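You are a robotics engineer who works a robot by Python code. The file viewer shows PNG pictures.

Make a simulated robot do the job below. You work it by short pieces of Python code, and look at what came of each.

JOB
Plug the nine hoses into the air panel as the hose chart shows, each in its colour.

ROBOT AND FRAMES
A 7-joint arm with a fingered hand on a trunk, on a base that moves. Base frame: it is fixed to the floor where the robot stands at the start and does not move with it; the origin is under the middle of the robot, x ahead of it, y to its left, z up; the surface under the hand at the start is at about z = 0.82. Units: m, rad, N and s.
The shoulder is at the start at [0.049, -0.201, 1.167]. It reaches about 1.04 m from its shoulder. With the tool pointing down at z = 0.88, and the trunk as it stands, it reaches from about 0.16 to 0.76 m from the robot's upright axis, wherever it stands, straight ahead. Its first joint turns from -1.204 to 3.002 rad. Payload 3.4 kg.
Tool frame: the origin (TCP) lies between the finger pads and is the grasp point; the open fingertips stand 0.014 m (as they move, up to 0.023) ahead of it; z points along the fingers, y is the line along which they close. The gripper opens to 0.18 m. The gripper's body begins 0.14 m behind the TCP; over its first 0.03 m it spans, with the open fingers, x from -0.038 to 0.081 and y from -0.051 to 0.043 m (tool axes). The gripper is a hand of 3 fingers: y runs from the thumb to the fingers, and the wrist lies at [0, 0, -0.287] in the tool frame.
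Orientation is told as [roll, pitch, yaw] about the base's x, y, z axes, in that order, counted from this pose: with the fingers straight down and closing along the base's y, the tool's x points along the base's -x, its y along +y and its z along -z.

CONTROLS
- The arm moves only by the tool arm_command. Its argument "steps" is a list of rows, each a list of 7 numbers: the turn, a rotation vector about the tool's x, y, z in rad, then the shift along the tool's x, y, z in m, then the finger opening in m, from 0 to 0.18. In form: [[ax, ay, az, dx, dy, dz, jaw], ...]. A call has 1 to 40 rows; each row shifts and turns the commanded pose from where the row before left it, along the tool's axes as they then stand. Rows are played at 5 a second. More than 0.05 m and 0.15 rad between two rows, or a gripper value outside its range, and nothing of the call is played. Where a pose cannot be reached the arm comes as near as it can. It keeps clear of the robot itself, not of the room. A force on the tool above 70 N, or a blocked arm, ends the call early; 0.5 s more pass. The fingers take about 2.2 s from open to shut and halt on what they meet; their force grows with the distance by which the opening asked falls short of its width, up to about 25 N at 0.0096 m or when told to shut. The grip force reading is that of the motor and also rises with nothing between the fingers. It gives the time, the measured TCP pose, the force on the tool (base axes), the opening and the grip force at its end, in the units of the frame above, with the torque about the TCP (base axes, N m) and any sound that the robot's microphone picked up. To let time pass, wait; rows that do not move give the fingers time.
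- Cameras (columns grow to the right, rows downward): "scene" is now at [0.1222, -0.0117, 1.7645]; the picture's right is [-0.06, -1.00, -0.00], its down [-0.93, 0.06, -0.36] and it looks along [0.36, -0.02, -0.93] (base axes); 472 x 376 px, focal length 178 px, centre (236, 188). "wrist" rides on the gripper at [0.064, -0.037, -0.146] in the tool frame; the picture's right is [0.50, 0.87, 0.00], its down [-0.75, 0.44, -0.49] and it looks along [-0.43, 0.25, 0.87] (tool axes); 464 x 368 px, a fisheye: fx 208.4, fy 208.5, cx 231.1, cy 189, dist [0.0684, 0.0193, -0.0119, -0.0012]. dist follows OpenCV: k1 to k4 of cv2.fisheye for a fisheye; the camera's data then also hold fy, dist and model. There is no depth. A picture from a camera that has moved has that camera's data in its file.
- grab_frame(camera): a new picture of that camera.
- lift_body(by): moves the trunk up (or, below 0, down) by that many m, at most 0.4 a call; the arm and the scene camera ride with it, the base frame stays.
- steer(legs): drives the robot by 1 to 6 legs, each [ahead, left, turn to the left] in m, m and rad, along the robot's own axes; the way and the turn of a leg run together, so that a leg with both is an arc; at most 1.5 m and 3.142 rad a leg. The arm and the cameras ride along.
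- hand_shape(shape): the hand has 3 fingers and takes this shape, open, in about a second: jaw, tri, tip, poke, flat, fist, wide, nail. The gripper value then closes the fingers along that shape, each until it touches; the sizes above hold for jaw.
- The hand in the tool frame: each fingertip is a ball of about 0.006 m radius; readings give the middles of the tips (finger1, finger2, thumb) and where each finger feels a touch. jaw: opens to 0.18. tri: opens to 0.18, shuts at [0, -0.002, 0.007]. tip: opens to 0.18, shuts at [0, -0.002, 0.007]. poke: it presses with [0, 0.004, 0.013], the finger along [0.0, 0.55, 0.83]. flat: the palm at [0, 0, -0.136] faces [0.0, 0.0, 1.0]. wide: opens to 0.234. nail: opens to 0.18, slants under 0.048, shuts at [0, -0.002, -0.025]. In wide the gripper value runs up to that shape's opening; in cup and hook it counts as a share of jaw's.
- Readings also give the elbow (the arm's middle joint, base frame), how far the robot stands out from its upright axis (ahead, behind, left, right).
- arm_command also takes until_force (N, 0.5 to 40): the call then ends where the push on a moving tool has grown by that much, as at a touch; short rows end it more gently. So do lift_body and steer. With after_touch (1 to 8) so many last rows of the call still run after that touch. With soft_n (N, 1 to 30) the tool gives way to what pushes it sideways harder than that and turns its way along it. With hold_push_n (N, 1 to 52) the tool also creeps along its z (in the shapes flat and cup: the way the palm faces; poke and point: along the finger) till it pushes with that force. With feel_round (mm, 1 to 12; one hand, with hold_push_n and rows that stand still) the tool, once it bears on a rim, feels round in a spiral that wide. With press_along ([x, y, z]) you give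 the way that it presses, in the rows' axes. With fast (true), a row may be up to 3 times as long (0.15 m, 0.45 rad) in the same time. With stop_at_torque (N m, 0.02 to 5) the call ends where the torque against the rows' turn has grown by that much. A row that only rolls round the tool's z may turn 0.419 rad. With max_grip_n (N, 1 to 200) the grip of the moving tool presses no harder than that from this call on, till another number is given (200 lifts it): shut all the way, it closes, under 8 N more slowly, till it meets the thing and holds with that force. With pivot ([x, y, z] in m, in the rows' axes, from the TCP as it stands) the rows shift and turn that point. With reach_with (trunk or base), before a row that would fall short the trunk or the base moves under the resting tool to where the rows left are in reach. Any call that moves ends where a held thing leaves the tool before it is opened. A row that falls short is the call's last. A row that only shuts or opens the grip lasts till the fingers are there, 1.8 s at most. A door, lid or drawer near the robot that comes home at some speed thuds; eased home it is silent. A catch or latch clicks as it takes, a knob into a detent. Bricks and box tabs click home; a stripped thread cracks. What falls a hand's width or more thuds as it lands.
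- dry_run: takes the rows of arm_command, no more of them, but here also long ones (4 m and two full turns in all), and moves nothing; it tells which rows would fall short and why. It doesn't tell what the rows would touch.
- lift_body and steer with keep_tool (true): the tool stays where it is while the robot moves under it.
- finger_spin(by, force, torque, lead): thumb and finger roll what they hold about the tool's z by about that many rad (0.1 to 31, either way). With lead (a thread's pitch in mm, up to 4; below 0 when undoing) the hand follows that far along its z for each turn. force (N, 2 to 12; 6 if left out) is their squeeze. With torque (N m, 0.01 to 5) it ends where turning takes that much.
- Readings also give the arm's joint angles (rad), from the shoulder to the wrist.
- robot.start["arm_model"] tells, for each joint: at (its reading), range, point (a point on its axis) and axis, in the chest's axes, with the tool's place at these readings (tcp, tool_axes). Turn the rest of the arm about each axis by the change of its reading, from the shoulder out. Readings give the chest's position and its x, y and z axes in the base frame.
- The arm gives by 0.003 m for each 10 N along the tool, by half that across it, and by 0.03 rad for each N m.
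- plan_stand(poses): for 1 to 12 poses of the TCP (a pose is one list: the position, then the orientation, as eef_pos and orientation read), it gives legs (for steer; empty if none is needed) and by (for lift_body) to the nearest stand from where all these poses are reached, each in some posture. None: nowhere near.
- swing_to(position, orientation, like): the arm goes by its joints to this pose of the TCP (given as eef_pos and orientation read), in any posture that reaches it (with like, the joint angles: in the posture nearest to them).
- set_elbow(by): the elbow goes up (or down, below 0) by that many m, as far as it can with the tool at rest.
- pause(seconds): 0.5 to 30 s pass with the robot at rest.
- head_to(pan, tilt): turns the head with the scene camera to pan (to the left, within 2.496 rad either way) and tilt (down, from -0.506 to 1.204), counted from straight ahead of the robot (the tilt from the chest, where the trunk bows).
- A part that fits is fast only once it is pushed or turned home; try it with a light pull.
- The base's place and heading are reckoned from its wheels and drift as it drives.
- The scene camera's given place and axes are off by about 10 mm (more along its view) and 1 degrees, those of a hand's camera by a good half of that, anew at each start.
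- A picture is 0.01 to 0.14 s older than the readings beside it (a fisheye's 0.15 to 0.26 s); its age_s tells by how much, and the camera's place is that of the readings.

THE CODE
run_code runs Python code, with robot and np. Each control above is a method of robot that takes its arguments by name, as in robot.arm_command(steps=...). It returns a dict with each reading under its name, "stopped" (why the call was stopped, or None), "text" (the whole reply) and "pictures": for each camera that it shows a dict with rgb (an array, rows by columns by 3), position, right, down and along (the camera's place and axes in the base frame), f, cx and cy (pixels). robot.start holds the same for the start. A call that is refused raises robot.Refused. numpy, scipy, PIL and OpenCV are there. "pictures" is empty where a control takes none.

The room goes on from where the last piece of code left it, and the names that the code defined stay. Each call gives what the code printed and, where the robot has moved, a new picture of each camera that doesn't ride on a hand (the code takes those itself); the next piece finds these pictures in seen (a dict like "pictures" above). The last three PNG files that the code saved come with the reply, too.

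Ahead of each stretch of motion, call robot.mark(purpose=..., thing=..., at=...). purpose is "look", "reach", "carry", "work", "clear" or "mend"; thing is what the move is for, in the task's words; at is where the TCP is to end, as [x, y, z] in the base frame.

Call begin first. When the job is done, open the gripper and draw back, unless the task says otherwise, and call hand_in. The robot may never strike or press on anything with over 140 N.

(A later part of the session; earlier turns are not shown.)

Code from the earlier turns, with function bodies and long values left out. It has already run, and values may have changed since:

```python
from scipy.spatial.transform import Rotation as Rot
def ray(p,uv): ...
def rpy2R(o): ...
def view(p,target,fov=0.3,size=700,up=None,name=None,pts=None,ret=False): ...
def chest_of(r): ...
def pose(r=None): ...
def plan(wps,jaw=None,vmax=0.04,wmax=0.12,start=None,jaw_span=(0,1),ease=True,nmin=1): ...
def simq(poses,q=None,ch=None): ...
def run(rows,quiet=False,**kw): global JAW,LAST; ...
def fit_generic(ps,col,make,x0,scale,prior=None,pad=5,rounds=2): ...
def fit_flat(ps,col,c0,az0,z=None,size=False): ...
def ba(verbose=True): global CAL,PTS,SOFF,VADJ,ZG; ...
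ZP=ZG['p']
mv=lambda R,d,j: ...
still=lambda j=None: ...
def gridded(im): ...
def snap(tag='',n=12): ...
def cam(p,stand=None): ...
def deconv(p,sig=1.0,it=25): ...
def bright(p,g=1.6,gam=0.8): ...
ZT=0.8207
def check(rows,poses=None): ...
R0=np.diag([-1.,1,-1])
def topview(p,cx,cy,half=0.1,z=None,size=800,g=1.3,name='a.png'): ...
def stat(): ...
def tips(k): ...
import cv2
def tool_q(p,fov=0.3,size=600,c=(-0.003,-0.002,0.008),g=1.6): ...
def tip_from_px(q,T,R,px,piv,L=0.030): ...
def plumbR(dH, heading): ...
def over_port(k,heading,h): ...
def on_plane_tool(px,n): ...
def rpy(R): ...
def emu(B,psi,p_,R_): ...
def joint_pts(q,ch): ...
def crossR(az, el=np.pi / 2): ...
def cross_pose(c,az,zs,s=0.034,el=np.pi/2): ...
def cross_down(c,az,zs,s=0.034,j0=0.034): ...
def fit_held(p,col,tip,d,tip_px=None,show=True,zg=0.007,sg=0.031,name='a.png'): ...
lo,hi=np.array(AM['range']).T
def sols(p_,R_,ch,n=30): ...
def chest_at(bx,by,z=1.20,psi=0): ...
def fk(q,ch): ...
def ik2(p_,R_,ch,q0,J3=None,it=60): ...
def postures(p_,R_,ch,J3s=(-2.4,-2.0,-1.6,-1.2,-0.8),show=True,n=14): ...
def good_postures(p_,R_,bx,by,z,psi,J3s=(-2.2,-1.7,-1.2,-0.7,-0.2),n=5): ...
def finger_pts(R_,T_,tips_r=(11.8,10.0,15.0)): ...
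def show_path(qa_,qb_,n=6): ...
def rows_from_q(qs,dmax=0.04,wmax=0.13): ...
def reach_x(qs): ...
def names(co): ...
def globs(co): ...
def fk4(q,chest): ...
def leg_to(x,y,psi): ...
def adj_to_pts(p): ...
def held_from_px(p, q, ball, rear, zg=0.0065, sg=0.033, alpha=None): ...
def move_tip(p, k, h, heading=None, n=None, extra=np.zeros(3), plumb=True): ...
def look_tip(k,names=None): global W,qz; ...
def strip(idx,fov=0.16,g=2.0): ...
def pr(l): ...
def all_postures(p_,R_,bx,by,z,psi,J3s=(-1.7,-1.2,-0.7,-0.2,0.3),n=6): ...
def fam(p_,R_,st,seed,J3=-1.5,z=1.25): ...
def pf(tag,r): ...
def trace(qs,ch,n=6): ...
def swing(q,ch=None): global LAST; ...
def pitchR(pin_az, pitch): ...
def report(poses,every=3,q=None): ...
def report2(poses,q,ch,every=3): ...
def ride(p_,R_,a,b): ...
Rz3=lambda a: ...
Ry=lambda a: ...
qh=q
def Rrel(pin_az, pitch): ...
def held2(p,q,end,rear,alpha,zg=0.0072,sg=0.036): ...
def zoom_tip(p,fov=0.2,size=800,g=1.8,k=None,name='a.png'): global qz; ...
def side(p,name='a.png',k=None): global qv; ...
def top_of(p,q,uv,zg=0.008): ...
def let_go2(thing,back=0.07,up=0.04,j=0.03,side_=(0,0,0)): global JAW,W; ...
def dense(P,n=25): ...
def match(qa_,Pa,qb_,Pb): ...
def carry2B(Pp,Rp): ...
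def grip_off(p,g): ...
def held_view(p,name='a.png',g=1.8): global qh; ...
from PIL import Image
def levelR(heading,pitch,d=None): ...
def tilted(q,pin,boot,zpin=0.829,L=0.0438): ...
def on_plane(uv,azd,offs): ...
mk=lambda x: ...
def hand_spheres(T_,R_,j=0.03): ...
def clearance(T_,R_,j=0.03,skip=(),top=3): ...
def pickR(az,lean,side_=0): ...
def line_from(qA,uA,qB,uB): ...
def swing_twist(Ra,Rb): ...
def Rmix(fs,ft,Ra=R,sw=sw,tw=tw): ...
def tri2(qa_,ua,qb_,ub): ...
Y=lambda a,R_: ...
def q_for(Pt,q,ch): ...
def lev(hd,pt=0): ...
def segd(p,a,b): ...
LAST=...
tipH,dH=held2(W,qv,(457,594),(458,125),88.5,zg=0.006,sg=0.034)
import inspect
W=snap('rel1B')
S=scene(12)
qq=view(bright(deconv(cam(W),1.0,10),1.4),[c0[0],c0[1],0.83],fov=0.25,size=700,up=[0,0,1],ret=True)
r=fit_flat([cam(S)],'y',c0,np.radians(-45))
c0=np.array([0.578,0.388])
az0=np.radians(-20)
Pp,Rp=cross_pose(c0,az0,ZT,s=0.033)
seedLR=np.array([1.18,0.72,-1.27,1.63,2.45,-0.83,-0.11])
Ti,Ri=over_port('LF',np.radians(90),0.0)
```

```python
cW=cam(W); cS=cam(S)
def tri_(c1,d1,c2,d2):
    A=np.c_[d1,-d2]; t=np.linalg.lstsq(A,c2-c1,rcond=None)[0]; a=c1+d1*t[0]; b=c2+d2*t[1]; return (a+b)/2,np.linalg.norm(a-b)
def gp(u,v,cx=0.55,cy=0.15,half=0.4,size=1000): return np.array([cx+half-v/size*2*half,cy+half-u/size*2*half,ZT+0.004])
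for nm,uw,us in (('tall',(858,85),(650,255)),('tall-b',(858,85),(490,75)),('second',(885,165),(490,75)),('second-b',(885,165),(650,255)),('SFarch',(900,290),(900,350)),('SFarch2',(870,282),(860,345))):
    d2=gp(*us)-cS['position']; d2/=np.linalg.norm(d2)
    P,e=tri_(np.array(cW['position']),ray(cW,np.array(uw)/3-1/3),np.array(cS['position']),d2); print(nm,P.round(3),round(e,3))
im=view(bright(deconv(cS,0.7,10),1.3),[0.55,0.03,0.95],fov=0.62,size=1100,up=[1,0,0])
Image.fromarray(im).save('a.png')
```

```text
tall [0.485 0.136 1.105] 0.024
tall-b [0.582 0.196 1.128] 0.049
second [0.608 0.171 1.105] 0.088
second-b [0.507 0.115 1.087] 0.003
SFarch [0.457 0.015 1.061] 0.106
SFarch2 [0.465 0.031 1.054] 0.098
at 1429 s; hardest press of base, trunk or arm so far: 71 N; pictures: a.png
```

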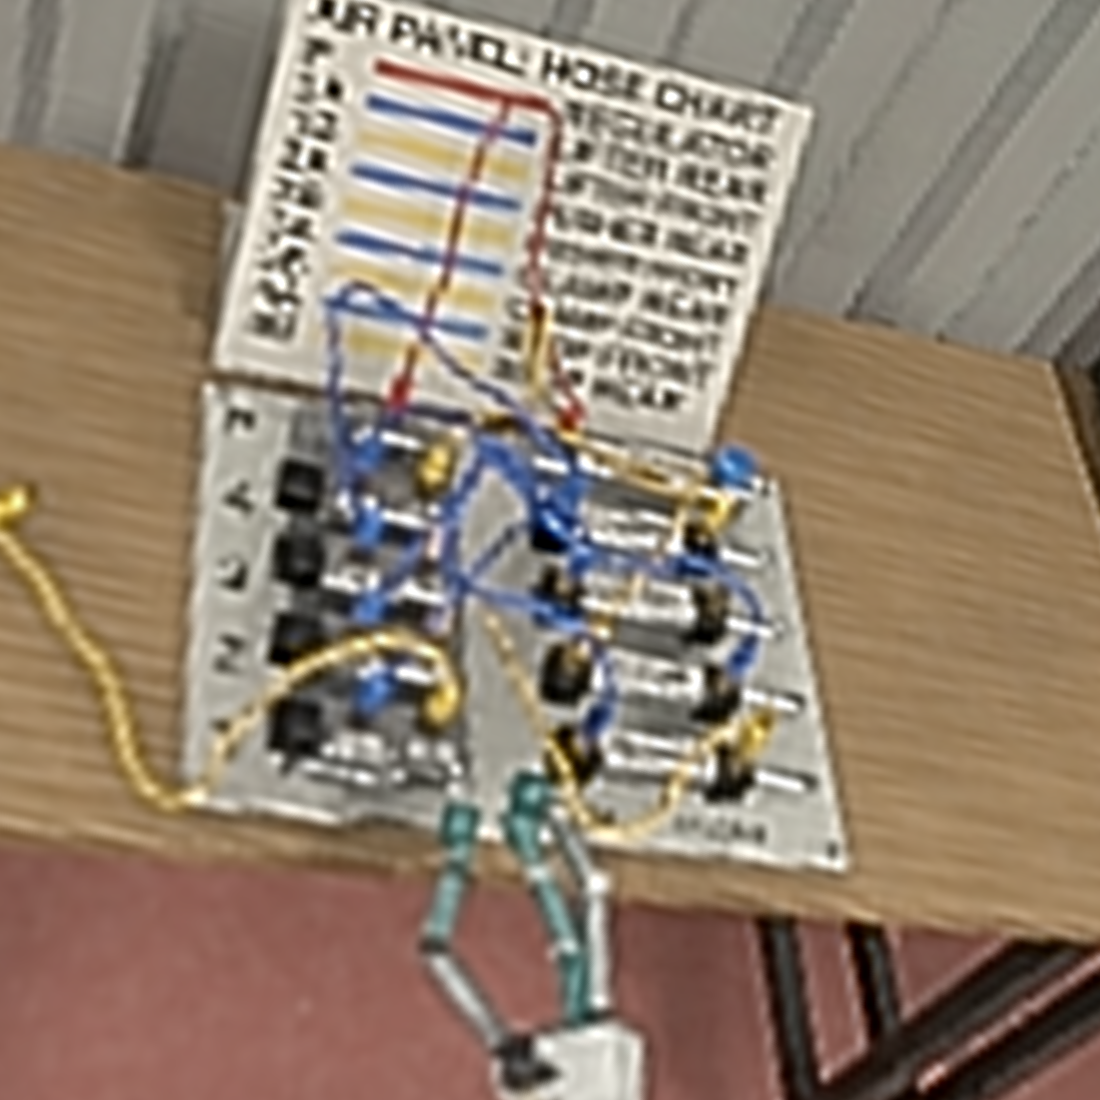

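```python
ch=chest_of(LAST); q0=np.array(LAST['joint angles'])
stP=(-0.07,0.42,0.0); dB=np.array([stP[0]+0.2387,stP[1]-0.3619,0])
Ppre=Pp+[0,0,0.085]
qE,e=ik2(Ppre-dB,Rp,ch,[1.53,0.32,-1.8,1.3,1.57,-1.31,-0.24],-1.75); print(qE.round(2),e,(Ppre-dB).round(3))
qa1=q_for([0.29,0.13,0.98],q0+(qE-q0)*0.3,ch)
qa2=q_for([0.33,0.25,0.98],q0+(qE-q0)*0.68,ch)
print(qa1.round(2),qa2.round(2))
trace([q0,qa1,qa2,qE],ch,n=4)
from scipy.interpolate import PchipInterpolator
fq=PchipInterpolator([0,0.3,0.68,1],np.array([q0,qa1,qa2,qE]),axis=0)
qs=[fq(t) for t in np.linspace(0,1,13)]
rows,poses=rows_from_q(qs)
rows=[list(r[:6])+[0.028] for r in rows]
check(rows,poses); report(poses,3)
```

```text
[ 1.66  0.32 -1.75  1.44  1.64 -1.42 -0.12] 2.5138008256410903e-06 [0.407 0.336 0.92 ]
[ 1.43  1.58 -1.95  2.34  1.92  0.23  0.31] [ 1.73  1.11 -1.84  2.1   1.77 -0.66  0.08]
  tcp [0.33 0.08 0.95] z [ 0.93  0.37 -0.04] w [ 0.11 -0.    0.96] fe [0.04 0.05 1.04] el [-0.14 -0.22  1.21] cam [0.18 0.08 1.01]
  tcp [0.32 0.1  0.96] z [ 0.88  0.47 -0.09] w [ 0.12 -0.01  0.98] fe [0.04 0.04 1.07] el [-0.15 -0.22  1.21] cam [0.17 0.09 1.02]
  tcp [0.31 0.12 0.97] z [ 0.82  0.55 -0.14] w [ 0.12 -0.01  1.01] fe [0.04 0.03 1.09] el [-0.17 -0.22  1.22] cam [0.16 0.09 1.03]
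  tcp [0.29 0.13 0.98] z [ 0.76  0.62 -0.21] w [ 0.11 -0.01  1.03] fe [0.03 0.03 1.11] el [-0.19 -0.23  1.23] cam [0.14 0.09 1.04]
  tcp [0.3  0.18 0.98] z [ 0.61  0.73 -0.32] w [0.16 0.01 1.05] fe [0.07 0.05 1.13] el [-0.14 -0.22  1.23] cam [0.16 0.13 1.05]
  tcp [0.31 0.22 0.97] z [ 0.47  0.77 -0.44] w [0.2  0.04 1.08] fe [0.11 0.07 1.15] el [-0.1  -0.21  1.23] cam [0.18 0.15 1.05]
  tcp [0.32 0.24 0.97] z [ 0.34  0.74 -0.58] w [0.24 0.07 1.11] fe [0.14 0.1  1.18] el [-0.06 -0.19  1.24] cam [0.2  0.17 1.06]
  tcp [0.33 0.25 0.98] z [ 0.26  0.64 -0.72] w [0.27 0.1  1.15] fe [0.17 0.13 1.21] el [-0.02 -0.17  1.26] cam [0.22 0.18 1.08]
  tcp [0.36 0.26 0.95] z [ 0.17  0.5  -0.85] w [0.32 0.15 1.15] fe [0.22 0.18 1.21] el [ 0.04 -0.13  1.26] cam [0.26 0.2  1.07]
  tcp [0.39 0.28 0.93] z [ 0.1   0.34 -0.93] w [0.36 0.2  1.15] fe [0.26 0.24 1.21] el [ 0.1  -0.07  1.27] cam [0.3  0.23 1.06]
  tcp [0.4  0.3  0.92] z [ 0.04  0.17 -0.98] w [0.39 0.26 1.15] fe [0.29 0.31 1.21] el [ 0.13 -0.01  1.26] cam [0.32 0.27 1.06]
  tcp [0.41 0.34 0.92] z [ 0.  0. -1.] w [0.41 0.34 1.15] fe [0.31 0.39 1.21] el [0.16 0.07 1.26] cam [0.33 0.32 1.07]
25 every row is in reach | model: end [ 1.53  0.34 -1.57  1.42  1.51 -1.53 -0.14] err 0.0003
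0 tcp [0.33, 0.06, 0.94] q [1.18, 1.4, -1.94, 2.22, 2.01, 0.86, 0.5] e0.000 el [-0.13, -0.22, 1.2] fe [0.04, 0.05, 1.03] w [0.11, -0.01, 0.94]
3 tcp [0.31, 0.09, 0.97] q [1.1, 1.54, -1.73, 2.3, 1.93, 0.5, 0.41] e0.000 el [-0.18, -0.22, 1.22] fe [0.03, 0.03, 1.08] w [0.11, -0.02, 0.99]
6 tcp [0.29, 0.14, 0.98] q [1.06, 1.56, -1.58, 2.32, 1.79, 0.18, 0.39] e0.000 el [-0.18, -0.23, 1.23] fe [0.03, 0.03, 1.1] w [0.12, -0.01, 1.03]
9 tcp [0.3, 0.18, 0.99] q [1.03, 1.47, -1.34, 2.27, 1.87, -0.17, 0.19] e0.000 el [-0.15, -0.22, 1.21] fe [0.08, 0.04, 1.15] w [0.17, 0.01, 1.07]
12 tcp [0.32, 0.22, 0.99] q [1.1, 1.32, -1.26, 2.2, 1.73, -0.51, 0.17] e0.000 el [-0.1, -0.21, 1.19] fe [0.12, 0.07, 1.18] w [0.22, 0.04, 1.11]
15 tcp [0.33, 0.24, 0.98] q [1.2, 1.13, -1.24, 2.1, 1.64, -0.85, 0.1] e0.000 el [-0.03, -0.18, 1.18] fe [0.17, 0.12, 1.2] w [0.27, 0.09, 1.14]
18 tcp [0.36, 0.26, 0.95] q [1.3, 0.91, -1.29, 1.94, 1.56, -1.16, 0.02] e0.000 el [0.04, -0.13, 1.18] fe [0.22, 0.18, 1.21] w [0.32, 0.15, 1.15]
21 tcp [0.4, 0.29, 0.93] q [1.44, 0.62, -1.42, 1.68, 1.5, -1.41, -0.07] e0.000 el [0.11, -0.04, 1.19] fe [0.28, 0.28, 1.22] w [0.38, 0.23, 1.16]
24 tcp [0.41, 0.33, 0.92] q [1.53, 0.34, -1.57, 1.42, 1.51, -1.53, -0.14] e0.000 el [0.16, 0.06, 1.22] fe [0.31, 0.38, 1.2] w [0.41, 0.33, 1.15]
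at 1429 s; hardest press of base, trunk or arm so far: 71 N; pictures: scene
```

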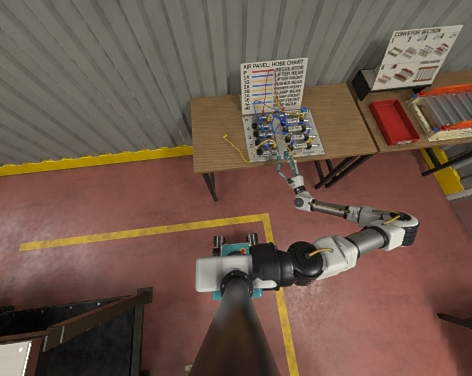

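```python
robot.mark(purpose='reach',thing='free plug of the yellow hose from 1B',at=[float(v) for v in Ppre])
run(rows,quiet=True); stat(); print(LAST['joint angles'],LAST['elbow'],pose()[0])
if not LAST['stopped'] and LAST['joint angles'][5]<-1.0:
    LAST=robot.steer(legs=[leg_to(*stP)]); print(LAST['stopped'],LAST['robot x, y, heading'],LAST['eef_pos'],LAST['elbow'])
    CUR=17; SOFF[CUR]=np.zeros(3)
    W=snap('pre last'); 
    Image.fromarray(cv2.resize(np.asarray(bright(cam(W),1.4)['rgb']).astype(np.uint8),None,fx=3,fy=3,interpolation=cv2.INTER_CUBIC)).save('a.png')
    topview(W,0.58,0.39,half=0.06,size=900,name='b.png',z=ZP)
```

```text
None w 0.0265 0.1 F [-0.3, 0.1, 0.8] [[0.0187, 0.0104, 0.008], [-0.0183, 0.0106, 0.0078], [0.0006, -0.0205, 0.0078]] touch None pinch [0.4115 0.3298 0.9096] None
[1.861, 0.216, -2.271, 1.065, -0.998, 1.168, 2.557] [0.161, 0.1032, 1.331] [0.4102 0.3313 0.9159]
at 1435 s; hardest press of base, trunk or arm so far: 71 N; pictures: scene
```

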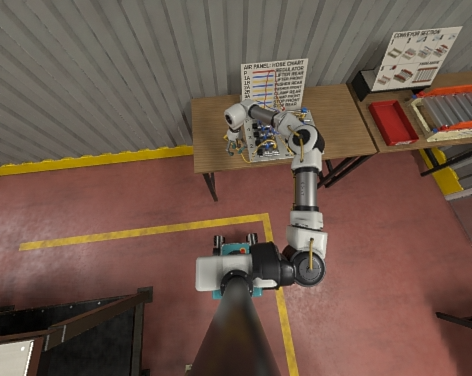

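```python
ch=chest_of(LAST); q0=np.array(LAST['joint angles']); T,R=pose()
print('flipped family at LF:')
T_,R_=over_port('LF',np.radians(90),0.0)
for J3 in (-2.0,-1.6,-1.2):
    q,e,el,fe,w=fam(T_,R_,(0.0,-0.2,0),[1.2,0.6,J3,1.2,-0.4,1.1,2.7],J3); print(q.round(2),round(e,3),el.round(2),fe.round(2))
print('swing here'); trace([q0,qE],ch,n=8)
ch2=chest_at(stP[0],stP[1],1.246,0)
qk,e=ik2(T,R,ch2,q0,q0[2]); print('keep tool',qk.round(2),e)
qE2,e=ik2(Ppre,Rp,ch2,qE,-1.75); print(qE2.round(2),e)
trace([qk,qE2],ch2,n=8)
```

```text
flipped family at LF:
[ 1.23  0.62 -2.    1.27  0.4   0.99  2.07] 0.0 [ 0.33 -0.59  1.12] [ 0.51 -0.43  0.86]
[ 1.    0.62 -1.6   1.19  0.01  0.99  2.31] 0.0 [ 0.3  -0.59  1.06] [ 0.53 -0.43  0.84]
[ 0.8   0.55 -1.2   1.11 -0.38  1.06  2.52] 0.0 [ 0.28 -0.57  1.01] [ 0.55 -0.43  0.83]
swing here
  tcp [0.42 0.48 0.97] z [ 0.07  0.45 -0.89] w [0.41 0.37 1.17] fe [0.46 0.26 1.18] el [0.16 0.1  1.32] cam [0.34 0.39 1.08]
  tcp [0.47 0.57 1.06] z [ 0.23  0.74 -0.64] w [0.42 0.39 1.2 ] fe [0.44 0.28 1.17] el [0.16 0.1  1.31] cam [0.37 0.45 1.11]
  tcp [0.54 0.58 1.14] z [ 0.46  0.79 -0.4 ] w [0.43 0.4  1.23] fe [0.41 0.3  1.15] el [0.16 0.09 1.31] cam [0.42 0.47 1.14]
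  tcp [0.61 0.54 1.16] z [ 0.68  0.66 -0.32] w [0.45 0.39 1.24] fe [0.39 0.32 1.15] el [0.16 0.09 1.3 ] cam [0.46 0.46 1.16]
  tcp [0.65 0.47 1.13] z [ 0.79  0.44 -0.43] w [0.46 0.37 1.23] fe [0.36 0.35 1.16] el [0.16 0.08 1.29] cam [0.49 0.43 1.14]
  tcp [0.62 0.4  1.05] z [ 0.71  0.23 -0.67] w [0.46 0.35 1.21] fe [0.34 0.37 1.17] el [0.16 0.08 1.28] cam [0.47 0.39 1.1 ]
  tcp [0.54 0.36 0.97] z [ 0.42  0.09 -0.9 ] w [0.44 0.34 1.18] fe [0.32 0.38 1.19] el [0.16 0.07 1.27] cam [0.41 0.36 1.07]
  tcp [0.41 0.34 0.93] z [ 0. -0. -1.] w [0.41 0.34 1.16] fe [0.31 0.39 1.21] el [0.16 0.07 1.27] cam [0.34 0.33 1.07]
keep tool [ 2.03  0.56 -2.27  1.79 -1.28  1.05  2.95] 7.655691740765915e-05
[ 1.66  0.35 -1.75  1.48  1.64 -1.41 -0.11] 0.00015696604099225628
  tcp [0.42 0.48 0.97] z [-0.04  0.45 -0.89] w [0.42 0.38 1.18] fe [0.51 0.29 1.19] el [0.29 0.05 1.36] cam [0.35 0.39 1.09]
  tcp [0.47 0.59 1.06] z [ 0.08  0.75 -0.66] w [0.45 0.41 1.21] fe [0.5  0.31 1.18] el [0.3  0.06 1.35] cam [0.39 0.46 1.13]
  tcp [0.57 0.63 1.14] z [ 0.32  0.85 -0.42] w [0.49 0.43 1.24] fe [0.5  0.33 1.17] el [0.3  0.07 1.33] cam [0.46 0.51 1.16]
  tcp [0.67 0.6  1.18] z [ 0.58  0.74 -0.33] w [0.53 0.43 1.25] fe [0.49 0.35 1.17] el [0.31 0.08 1.32] cam [0.53 0.51 1.17]
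  tcp [0.74 0.54 1.15] z [ 0.75  0.52 -0.42] w [0.57 0.42 1.24] fe [0.48 0.38 1.17] el [0.32 0.09 1.31] cam [0.59 0.49 1.16]
  tcp [0.75 0.47 1.07] z [ 0.71  0.27 -0.65] w [0.59 0.4  1.22] fe [0.47 0.4  1.18] el [0.32 0.1  1.29] cam [0.6  0.45 1.11]
  tcp [0.69 0.42 0.98] z [ 0.44  0.09 -0.9 ] w [0.59 0.39 1.18] fe [0.47 0.43 1.19] el [0.33 0.11 1.28] cam [0.56 0.41 1.08]
  tcp [0.58 0.39 0.92] z [-0.  0. -1.] w [0.58 0.39 1.15] fe [0.48 0.44 1.21] el [0.33 0.12 1.26] cam [0.5  0.38 1.07]
at 1435 s; hardest press of base, trunk or arm so far: 71 N; pictures: none, as the robot has not moved
```

```python
import re
def rpy_of(R_):
    f=[k for k in globals() if k.lower() in ('r2rpy','rpy_from','torpy')]
    return globals()[f[0]](R_) if f else Rot.from_matrix(R_@R0.T).as_euler('xyz')
print(np.abs(rpy2R(rpy_of(Rp))-Rp).max())
tgt=Ppre-dB+[0,0,0.01]
robot.mark(purpose='reach',thing='free plug of the yellow hose from 1B',at=[float(v) for v in Ppre])
try:
    LAST=robot.swing_to(position=[float(v) for v in tgt],orientation=[float(v) for v in rpy_of(Rp)],like=[float(v) for v in qE])
    print(LAST['stopped'],LAST['joint angles'],LAST['elbow'],LAST['eef_pos'])
except robot.Refused as e:
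    print('refused',e)
```

```text
1.1102230246251565e-16
None [1.635, 0.337, -1.705, 1.463, 1.613, -1.454, -0.101] [0.1599, 0.063, 1.261] [0.407, 0.3348, 0.9302]
at 1441 s; hardest press of base, trunk or arm so far: 71 N; pictures: scene
```

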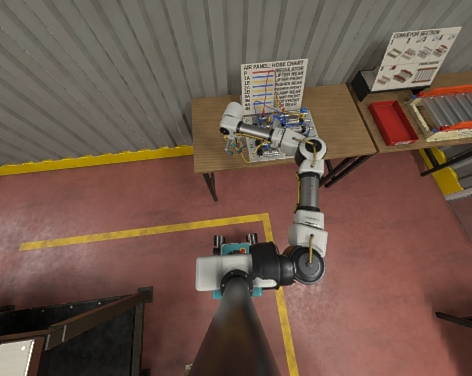

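```python
LAST=robot.steer(legs=[leg_to(*stP)]); print(LAST['stopped'],LAST['robot x, y, heading'],LAST['eef_pos'],LAST['elbow'])
CUR=17; SOFF[CUR]=np.zeros(3)
W=snap('pre last'); 
Image.fromarray(cv2.resize(np.asarray(bright(cam(W),1.4)['rgb']).astype(np.uint8),None,fx=3,fy=3,interpolation=cv2.INTER_CUBIC)).save('a.png')
topview(W,0.58,0.39,half=0.06,size=900,name='b.png',z=ZP)
print(fit_flat([cam(W)],'y',c0,az0))
```

```text
None [-0.076, 0.4185, -0.002] [0.573, 0.3914, 0.931] [0.3254, 0.1189, 1.2627]
(array([ 0.57743027,  0.39109037, -0.70220908]), np.float64(16.590445861816406))
at 1443 s; hardest press of base, trunk or arm so far: 71 N; pictures: scene, a.png, b.png
```

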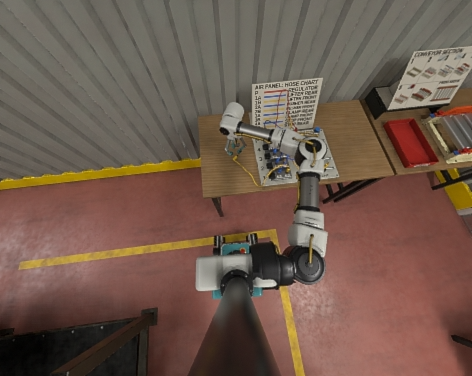

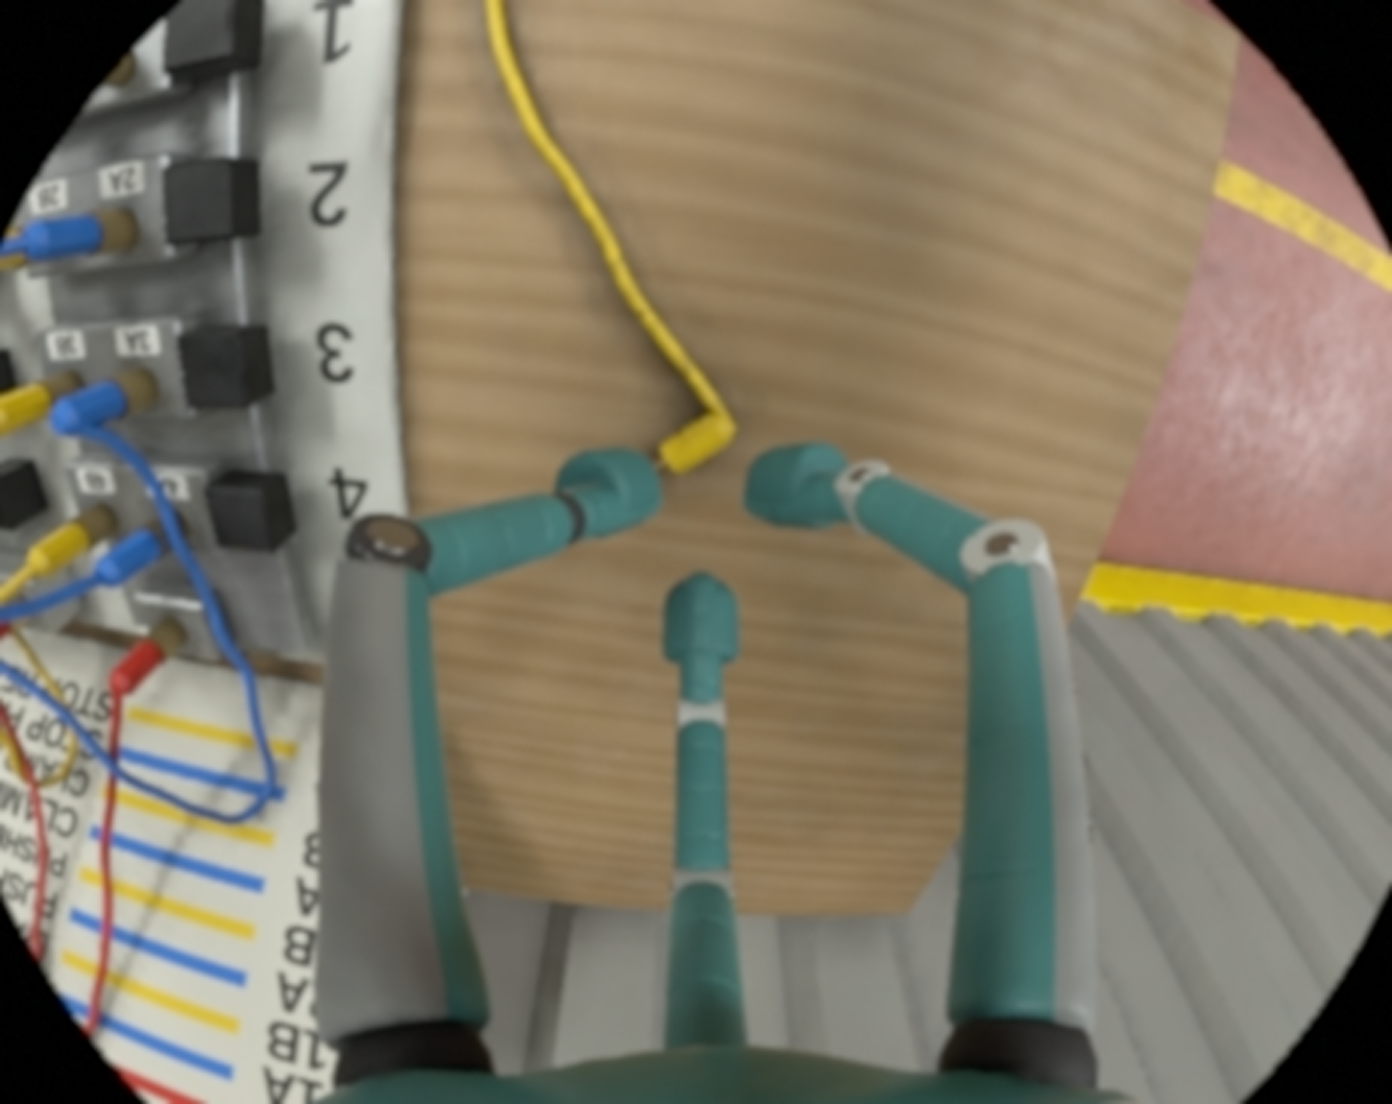

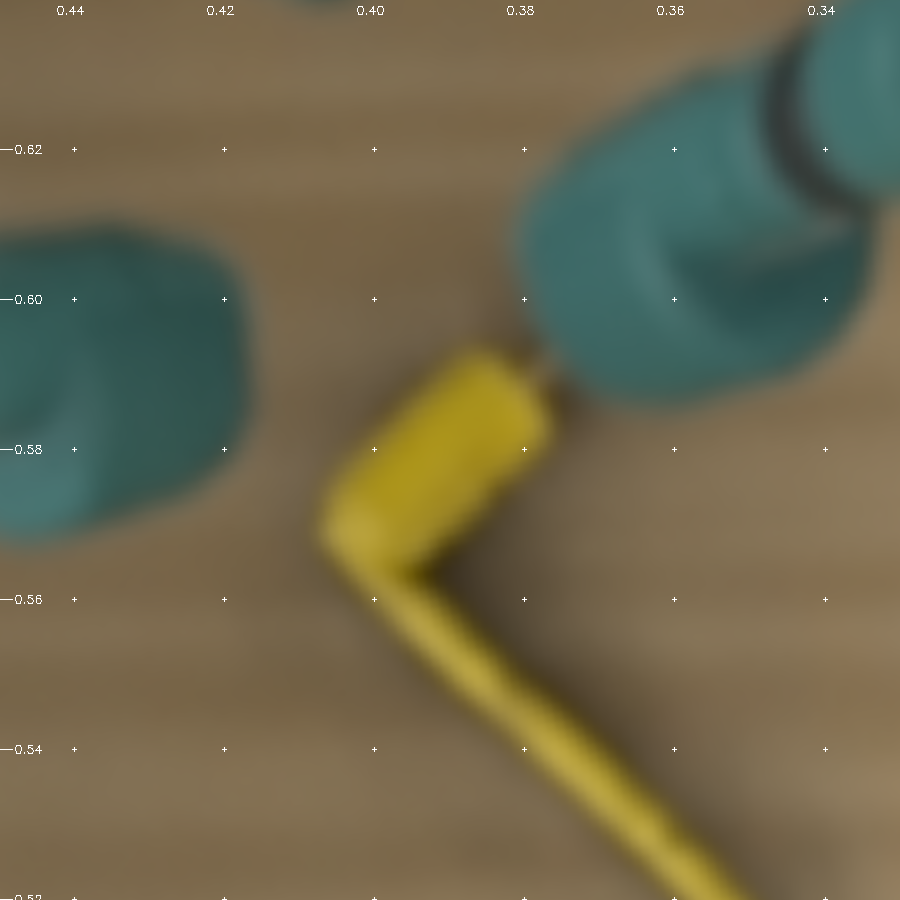

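```python
x,cst=fit_flat([cam(W)],'y',[0.5775,0.391],np.radians(-44)); print(x,np.degrees(x[2]),cst)
c1=x[:2]; az1=np.radians(-43)
P,Rg=cross_pose(c1,az1,ZT,s=0.032)
rows,poses=plan([(P+[0,0,0.03],Rg)],jaw=0.028,vmax=0.025,wmax=0.11)
if check(rows,poses):
    robot.mark(purpose='reach',thing='free plug of the yellow hose from 1B',at=[float(v) for v in P])
    run(rows+[still(0.028)]*2,quiet=True); stat()
    W=snap('pre last2'); x,cst=fit_flat([cam(W)],'y',c1,az1); print(x,np.degrees(x[2]),cst)
    topview(W,0.58,0.39,half=0.04,size=900,name='b.png',z=ZP)
```

```text
[ 0.57757234  0.3911278  -0.73127995] -41.899254799018784 16.131594861745835
6 every row is in reach | model: end [ 1.5   0.31 -1.68  1.39  1.5  -1.41  0.27] err 0.0000
None w 0.0263 0.1 F [-0.46, -0.01, 0.22] [[0.0187, 0.0104, 0.008], [-0.0183, 0.0106, 0.0078], [0.0006, -0.0205, 0.0078]] touch None pinch [0.5789 0.3952 0.8582] None
[ 0.57750913  0.39155636 -0.70654352] -40.48196175091091 26.466017847061156
at 1445 s; hardest press of base, trunk or arm so far: 71 N; pictures: scene, b.png
```

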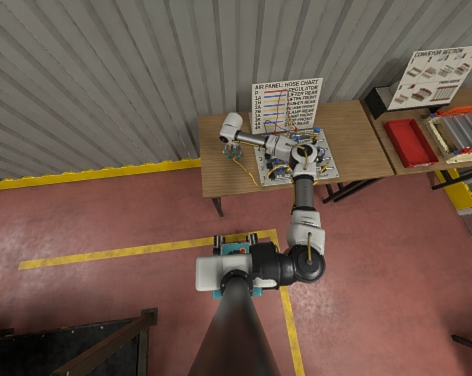

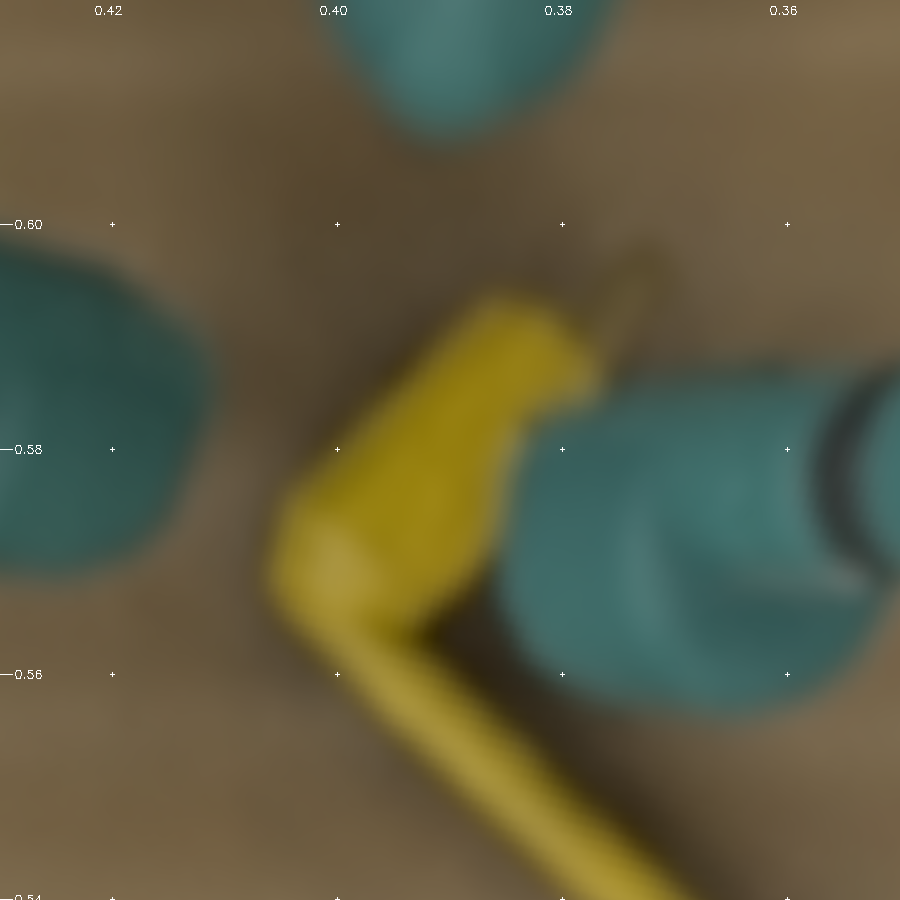

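```python
c1=np.array([0.5773,0.3914]); az1=np.radians(-43.5)
cross_down(c1,az1,ZT,s=0.0322,j0=0.028)
W=snap('down last'); qb6=tool_q(W)[0]['rgb']
def asim(a): return a['rgb'] if isinstance(a,dict) else (a[0]['rgb'] if isinstance(a,tuple) else a)
Image.fromarray(np.hstack([gridded(np.ascontiguousarray(asim(qb5).copy())),gridded(np.ascontiguousarray(qb6.copy()))])).save('a.png')
```

```text
4 every row is in reach | model: end [ 1.47  0.3  -1.71  1.36  1.49 -1.37  0.27] err 0.0000
None w 0.0279 0.0 F [-0.17, 0.03, 1.66] [[0.018, 0.01, 0.0071], [-0.0176, 0.0094, 0.007], [0.0006, -0.0205, 0.0078]] touch [None, [-0.0179, 0.0112, 0.0155], [0.0012, -0.0225, 0.0153]] pinch [0.5781 0.3945 0.8279] None
z [0.5775, 0.3964, 0.8342] target [0.5777 0.3972 0.8352]
at 1447 s; hardest press of base, trunk or arm so far: 71 N; pictures: scene, a.png
```

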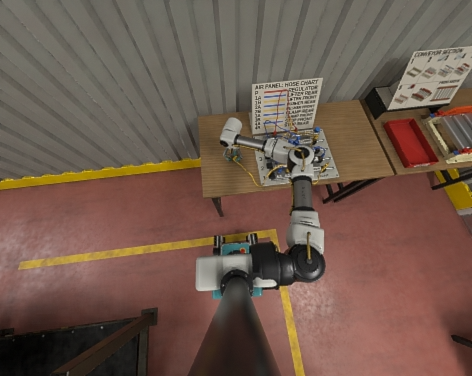

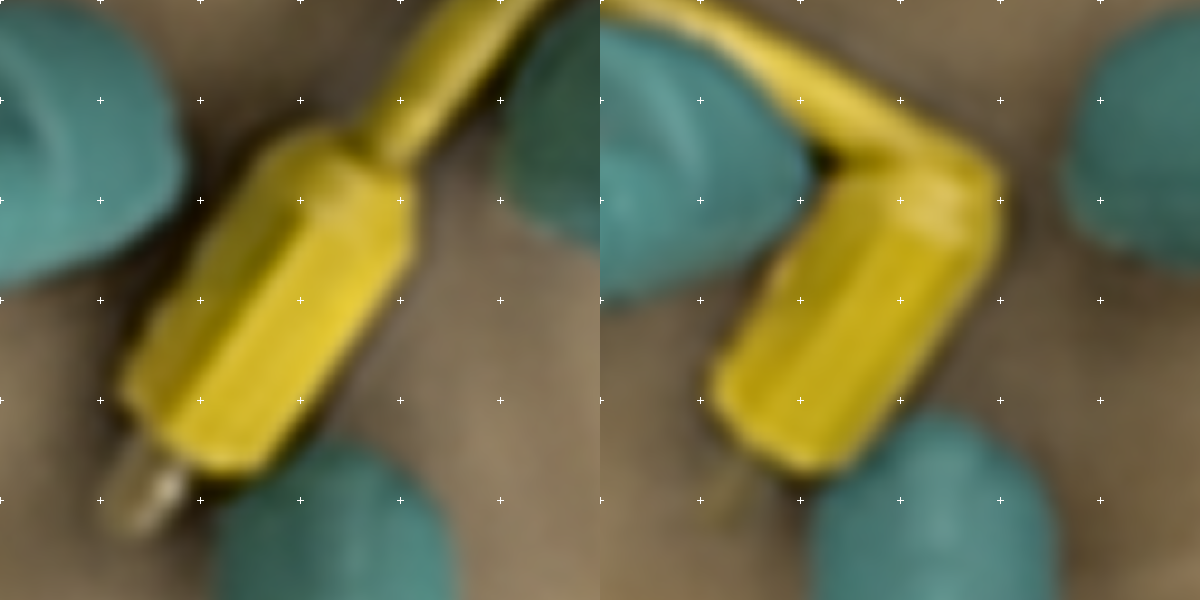

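```python
T,R=pose()
rows=[mv(R,np.array([0,0,0.0013])+R@np.array([0,-0.0005,0]),0.022),still(0.009),still(0.009),still(0.009)]
run(rows,quiet=True,max_grip_n=10); stat()
W=snap('closed last'); qc6=tool_q(W)[0]['rgb']
Image.fromarray(np.hstack([gridded(np.ascontiguousarray(asim(qc5).copy())),gridded(np.ascontiguousarray(qc6.copy()))])).save('a.png')
```

```text
None w 0.0203 7.1 F [0.12, -0.15, 0.32] [[0.0098, 0.0089, 0.0069], [-0.0075, 0.0059, 0.0058], [0.0001, -0.0146, 0.0066]] touch [[0.0062, 0.0057, 0.0063], [-0.006, 0.0018, 0.0055], [-0.0013, -0.0109, 0.0063]] pinch [0.5779 0.3943 0.8287] None
at 1448 s; hardest press of base, trunk or arm so far: 71 N; pictures: scene, a.png
```

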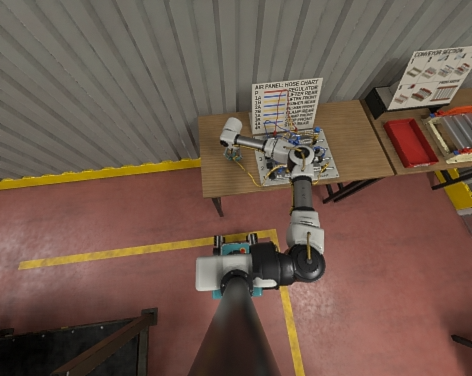

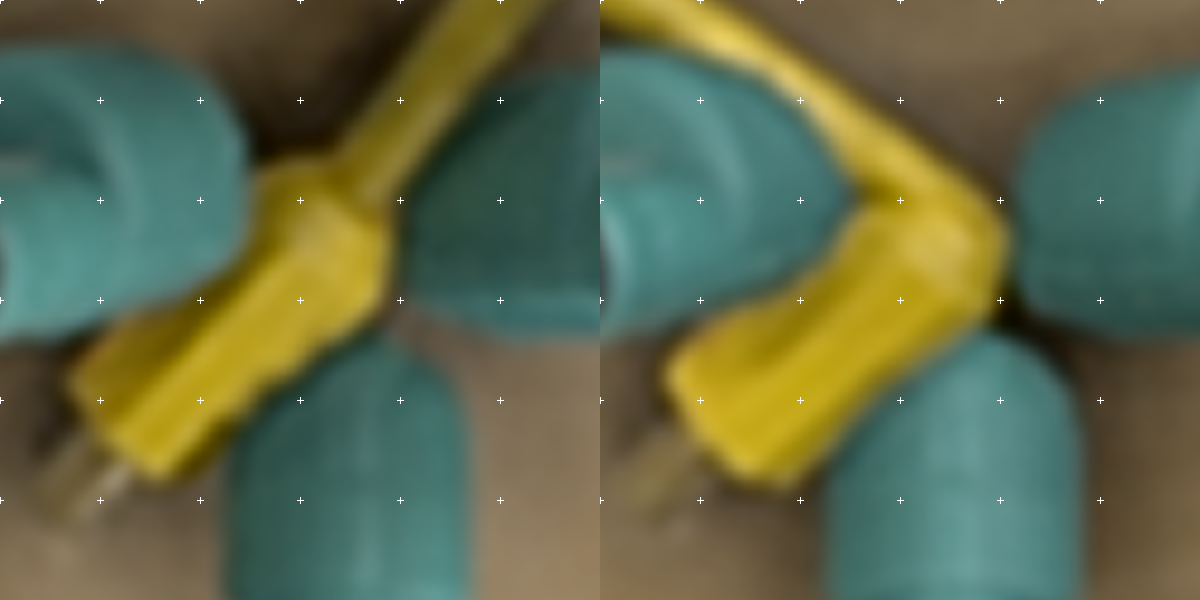

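```python
T,R=pose()
robot.mark(purpose='carry',thing='yellow plug to LIFTER FRONT',at=[float(v) for v in over_port('LF',np.radians(90),0.02)[0]])
rows=[still(0.009),mv(R,[0,0,0.003],0.009),mv(R,[-0.001,-0.001,0.008],0.009),mv(R,[-0.004,-0.003,0.014],0.009),mv(R,[-0.006,-0.004,0.016],0.009)]
run(rows,quiet=True); stat()
W=snap('lifted last'); qd6=tool_q(W)[0]['rgb']
Image.fromarray(np.hstack([gridded(np.ascontiguousarray(qc6.copy())),gridded(np.ascontiguousarray(qd6.copy()))])).save('a.png')
held_view(W,name='b.png')
```

```text
None w 0.0197 6.9 F [-0.1, 0.3, 0.0] [[0.0098, 0.0089, 0.0069], [-0.0075, 0.0059, 0.0058], [0.0001, -0.0146, 0.0066]] touch [[0.0062, 0.0059, 0.0067], [-0.0067, 0.002, 0.0053], [-0.0016, -0.0106, 0.006]] pinch [0.5664 0.3865 0.8704] None
model tip px [500. 778.] top px [500. 146.]
at 1450 s; hardest press of base, trunk or arm so far: 71 N; pictures: scene, a.png, b.png
```

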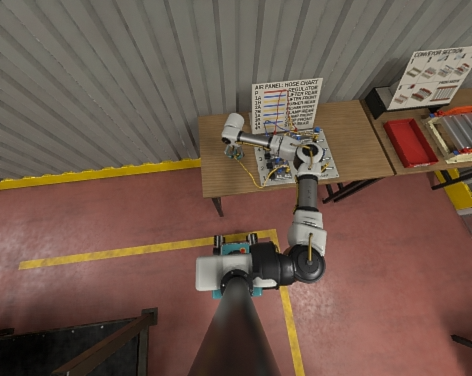

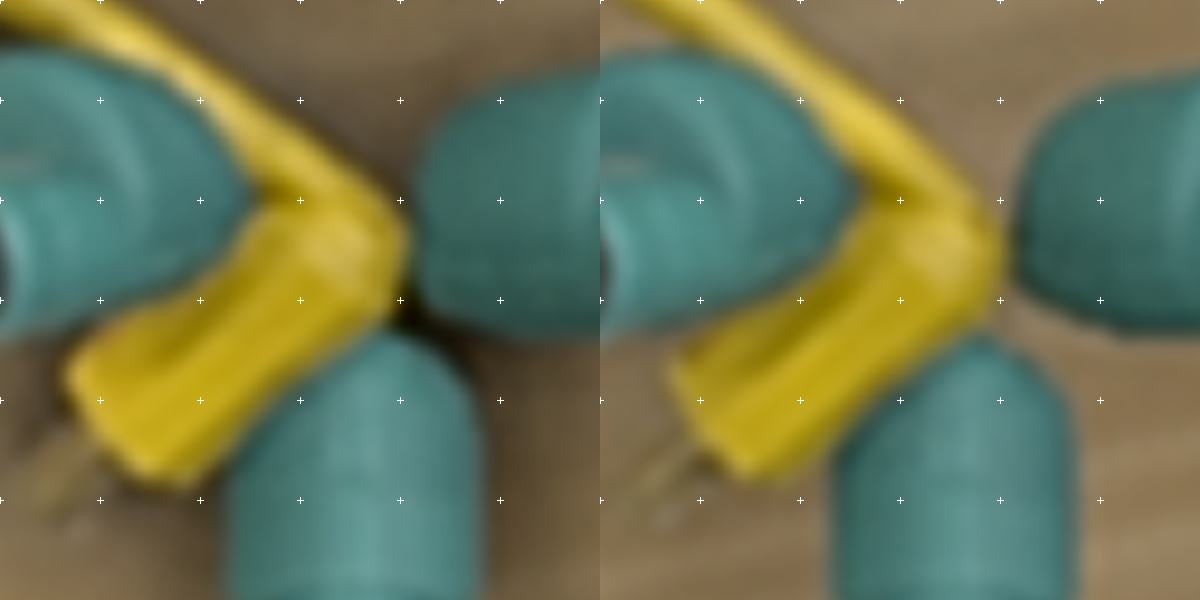

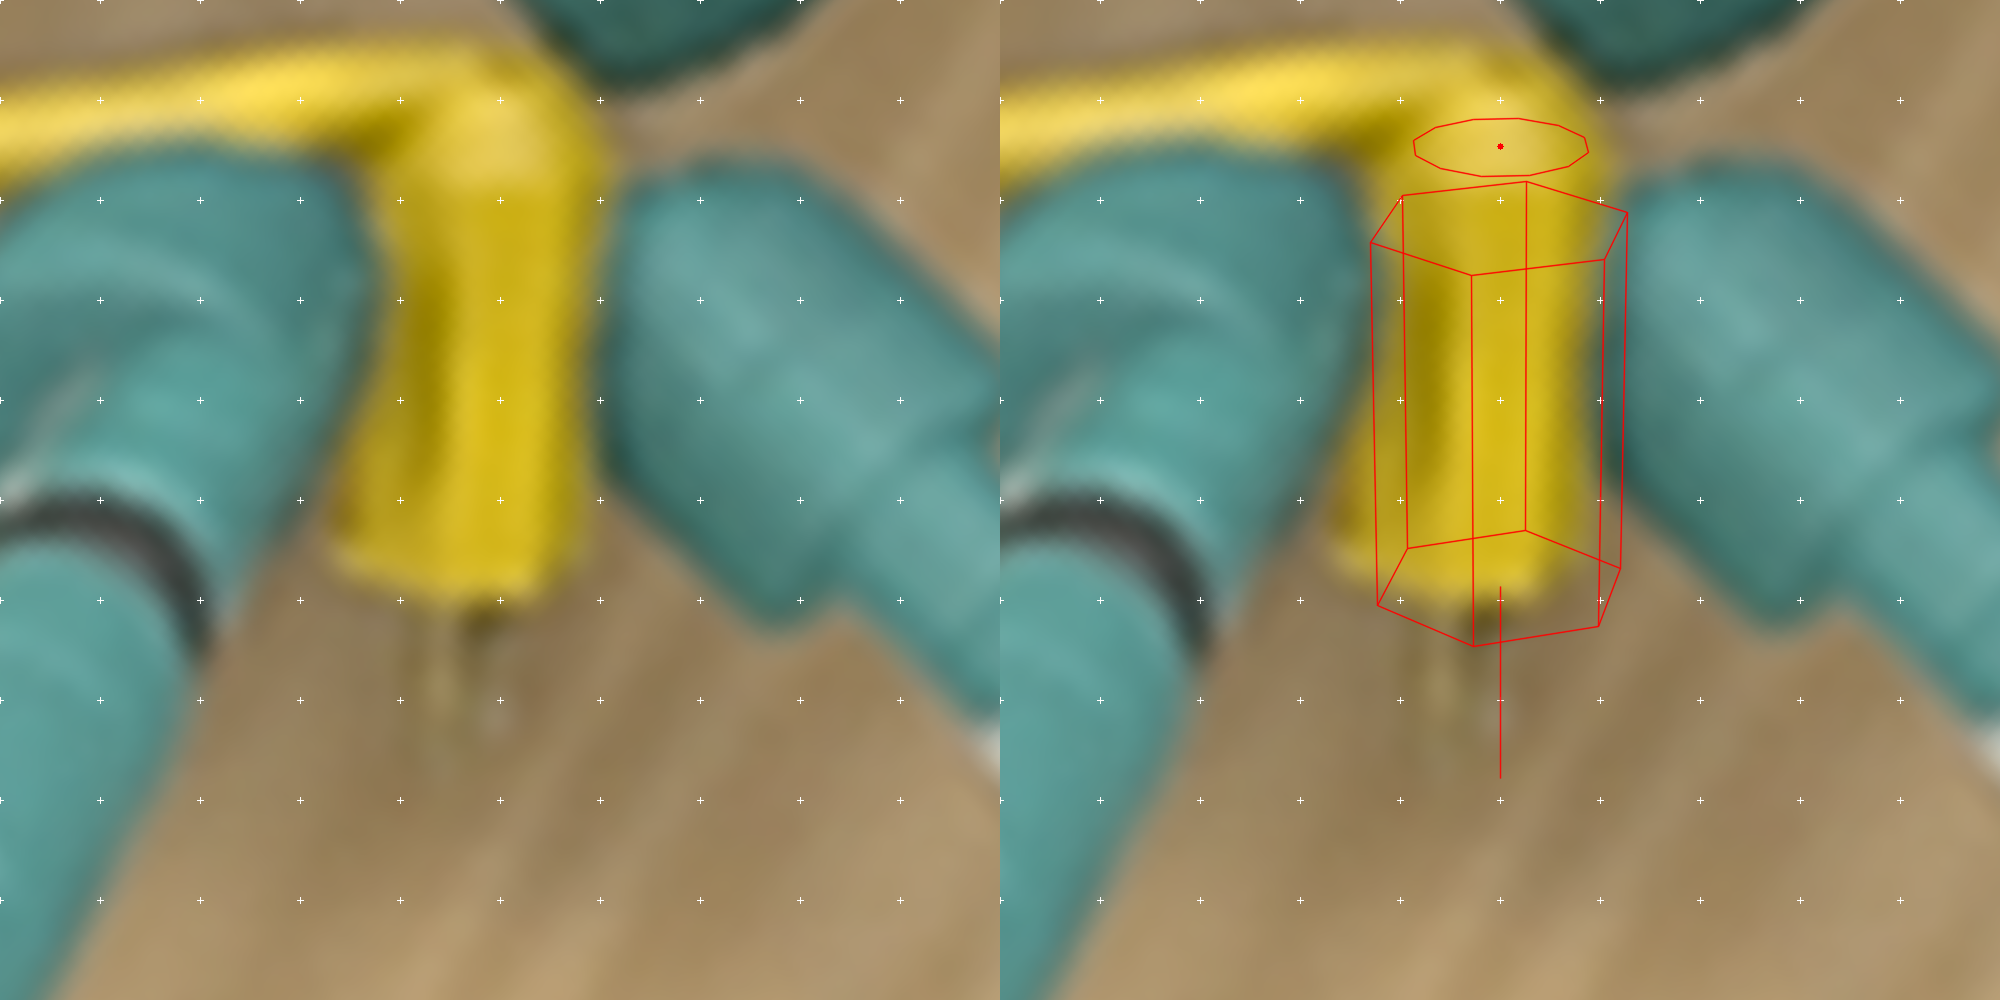

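```python
PORT='LF'
for al in (86,89,92): b_,d_=held2(W,qh,(455,748),(495,110),al,zg=0.006,sg=0.033)
tipH_old,dH_old=tipH.copy(),dH.copy()
tipH,dH=held2(W,qh,(455,748),(495,110),89,zg=0.006,sg=0.033)
T,R=pose(); d=R@dH; print('pin az',np.degrees(np.arctan2(d[1],d[0])))
Ra=pitchR(-45,10); Rb=pitchR(-60,30)
rows,poses=plan([(np.array([0.50,0.385,1.00]),Ra),(np.array([0.36,0.375,1.16]),Rb)],vmax=0.03,wmax=0.09)
check(rows,poses); report(poses,3)
qe=simq(poses)[-1][0]
stI=(0.0,-0.17,0.0); dB2=np.array([stI[0]+0.076,stI[1]-0.4185,0]); ch3=chest_at(stI[0],stI[1],1.246,0)
Ts=poses[-1][0]+dB2; print(Ts)
Te,Re=over_port('LF',np.radians(90),0.035)
rows2,poses2=plan([(np.array([0.53,-0.22,1.10]),pitchR(-80,65)),(np.array([0.595,-0.185,1.0]),pitchR(-90,88)),(Te,Re)],start=(Ts,Rb),vmax=0.03,wmax=0.09)
report2(poses2,qe,ch3,every=2)
```

```text
tip [-35.9 -12.8   8.3] az -165.0 len 43.6 tip-port [-11.6 489.7 -13.8] dir [ 0.519 -0.852 -0.067]
tip [-34.8 -13.1   6.6] az -163.9 len 42.3 tip-port [-12.6 490.3 -12.1] dir [ 0.504 -0.863 -0.014]
tip [-33.7 -13.4   4.8] az -162.9 len 41.2 tip-port [-13.6 490.8 -10.4] dir [ 0.488 -0.872  0.038]
tip [-34.8 -13.1   6.6] az -163.9 len 42.3 tip-port [-12.6 490.3 -12.1] dir [ 0.504 -0.863 -0.014]
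pin az -59.774511688565454
14 every row is in reach | model: end [ 1.81  0.82 -1.32  2.    2.25 -1.52  0.48] err 0.0000
0 tcp [0.56, 0.39, 0.89] q [1.55, 0.36, -1.7, 1.49, 1.54, -1.41, 0.3] e0.000 el [0.32, 0.11, 1.23] fe [0.46, 0.43, 1.17] w [0.56, 0.39, 1.12]
3 tcp [0.53, 0.39, 0.96] q [1.62, 0.45, -1.61, 1.62, 1.68, -1.5, 0.18] e0.000 el [0.31, 0.08, 1.26] fe [0.44, 0.41, 1.25] w [0.54, 0.37, 1.19]
6 tcp [0.48, 0.38, 1.03] q [1.71, 0.55, -1.53, 1.73, 1.87, -1.55, 0.17] e0.000 el [0.3, 0.04, 1.29] fe [0.42, 0.38, 1.33] w [0.51, 0.35, 1.26]
9 tcp [0.42, 0.38, 1.1] q [1.78, 0.68, -1.45, 1.86, 2.07, -1.54, 0.31] e0.000 el [0.27, 0.0, 1.31] fe [0.38, 0.33, 1.4] w [0.47, 0.31, 1.31]
12 tcp [0.37, 0.38, 1.15] q [1.81, 0.81, -1.34, 1.98, 2.24, -1.52, 0.46] e0.000 el [0.23, -0.04, 1.32] fe [0.34, 0.28, 1.44] w [0.42, 0.28, 1.36]
13 tcp [0.36, 0.38, 1.16] q [1.81, 0.82, -1.32, 2.0, 2.25, -1.52, 0.48] e0.000 el [0.23, -0.04, 1.32] fe [0.33, 0.28, 1.45] w [0.42, 0.28, 1.36]
[ 0.436  -0.2135  1.16  ]
0 tcp [0.44, -0.21, 1.16] q [1.8, 0.84, -1.3, 1.98, 2.27, -1.53, 0.48] e0.000 el [0.3, -0.63, 1.31] fe [0.41, -0.32, 1.45] w [0.5, -0.32, 1.36]
2 tcp [0.46, -0.22, 1.15] q [1.71, 0.89, -1.25, 1.94, 2.28, -1.46, 0.44] e0.000 el [0.29, -0.65, 1.28] fe [0.44, -0.35, 1.43] w [0.52, -0.35, 1.34]
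4 tcp [0.48, -0.22, 1.14] q [1.57, 0.93, -1.18, 1.9, 2.3, -1.38, 0.39] e0.000 el [0.28, -0.66, 1.25] fe [0.46, -0.39, 1.4] w [0.54, -0.38, 1.3]
6 tcp [0.51, -0.22, 1.12] q [1.41, 0.96, -1.1, 1.85, 2.32, -1.3, 0.33] e0.000 el [0.27, -0.66, 1.21] fe [0.49, -0.42, 1.36] w [0.55, -0.41, 1.25]
8 tcp [0.53, -0.22, 1.1] q [1.23, 0.95, -0.99, 1.78, 2.35, -1.23, 0.27] e0.000 el [0.26, -0.66, 1.17] fe [0.51, -0.44, 1.31] w [0.57, -0.43, 1.2]
10 tcp [0.56, -0.21, 1.06] q [1.01, 0.88, -0.84, 1.68, 2.35, -1.18, 0.15] e0.000 el [0.26, -0.65, 1.12] fe [0.54, -0.46, 1.24] w [0.58, -0.43, 1.13]
12 tcp [0.59, -0.19, 1.02] q [0.81, 0.74, -0.68, 1.56, 2.32, -1.16, 0.03] e0.000 el [0.26, -0.61, 1.05] fe [0.56, -0.47, 1.16] w [0.6, -0.43, 1.05]
14 tcp [0.6, -0.17, 0.98] q [0.67, 0.59, -0.56, 1.47, 2.24, -1.19, -0.04] e0.000 el [0.25, -0.57, 1.0] fe [0.57, -0.45, 1.09] w [0.6, -0.4, 0.98]
16 tcp [0.6, -0.14, 0.95] q [0.62, 0.49, -0.49, 1.44, 2.15, -1.22, -0.05] e0.000 el [0.25, -0.53, 0.98] fe [0.57, -0.43, 1.07] w [0.6, -0.37, 0.96]
at 1450 s; hardest press of base, trunk or arm so far: 71 N; pictures: scene
```

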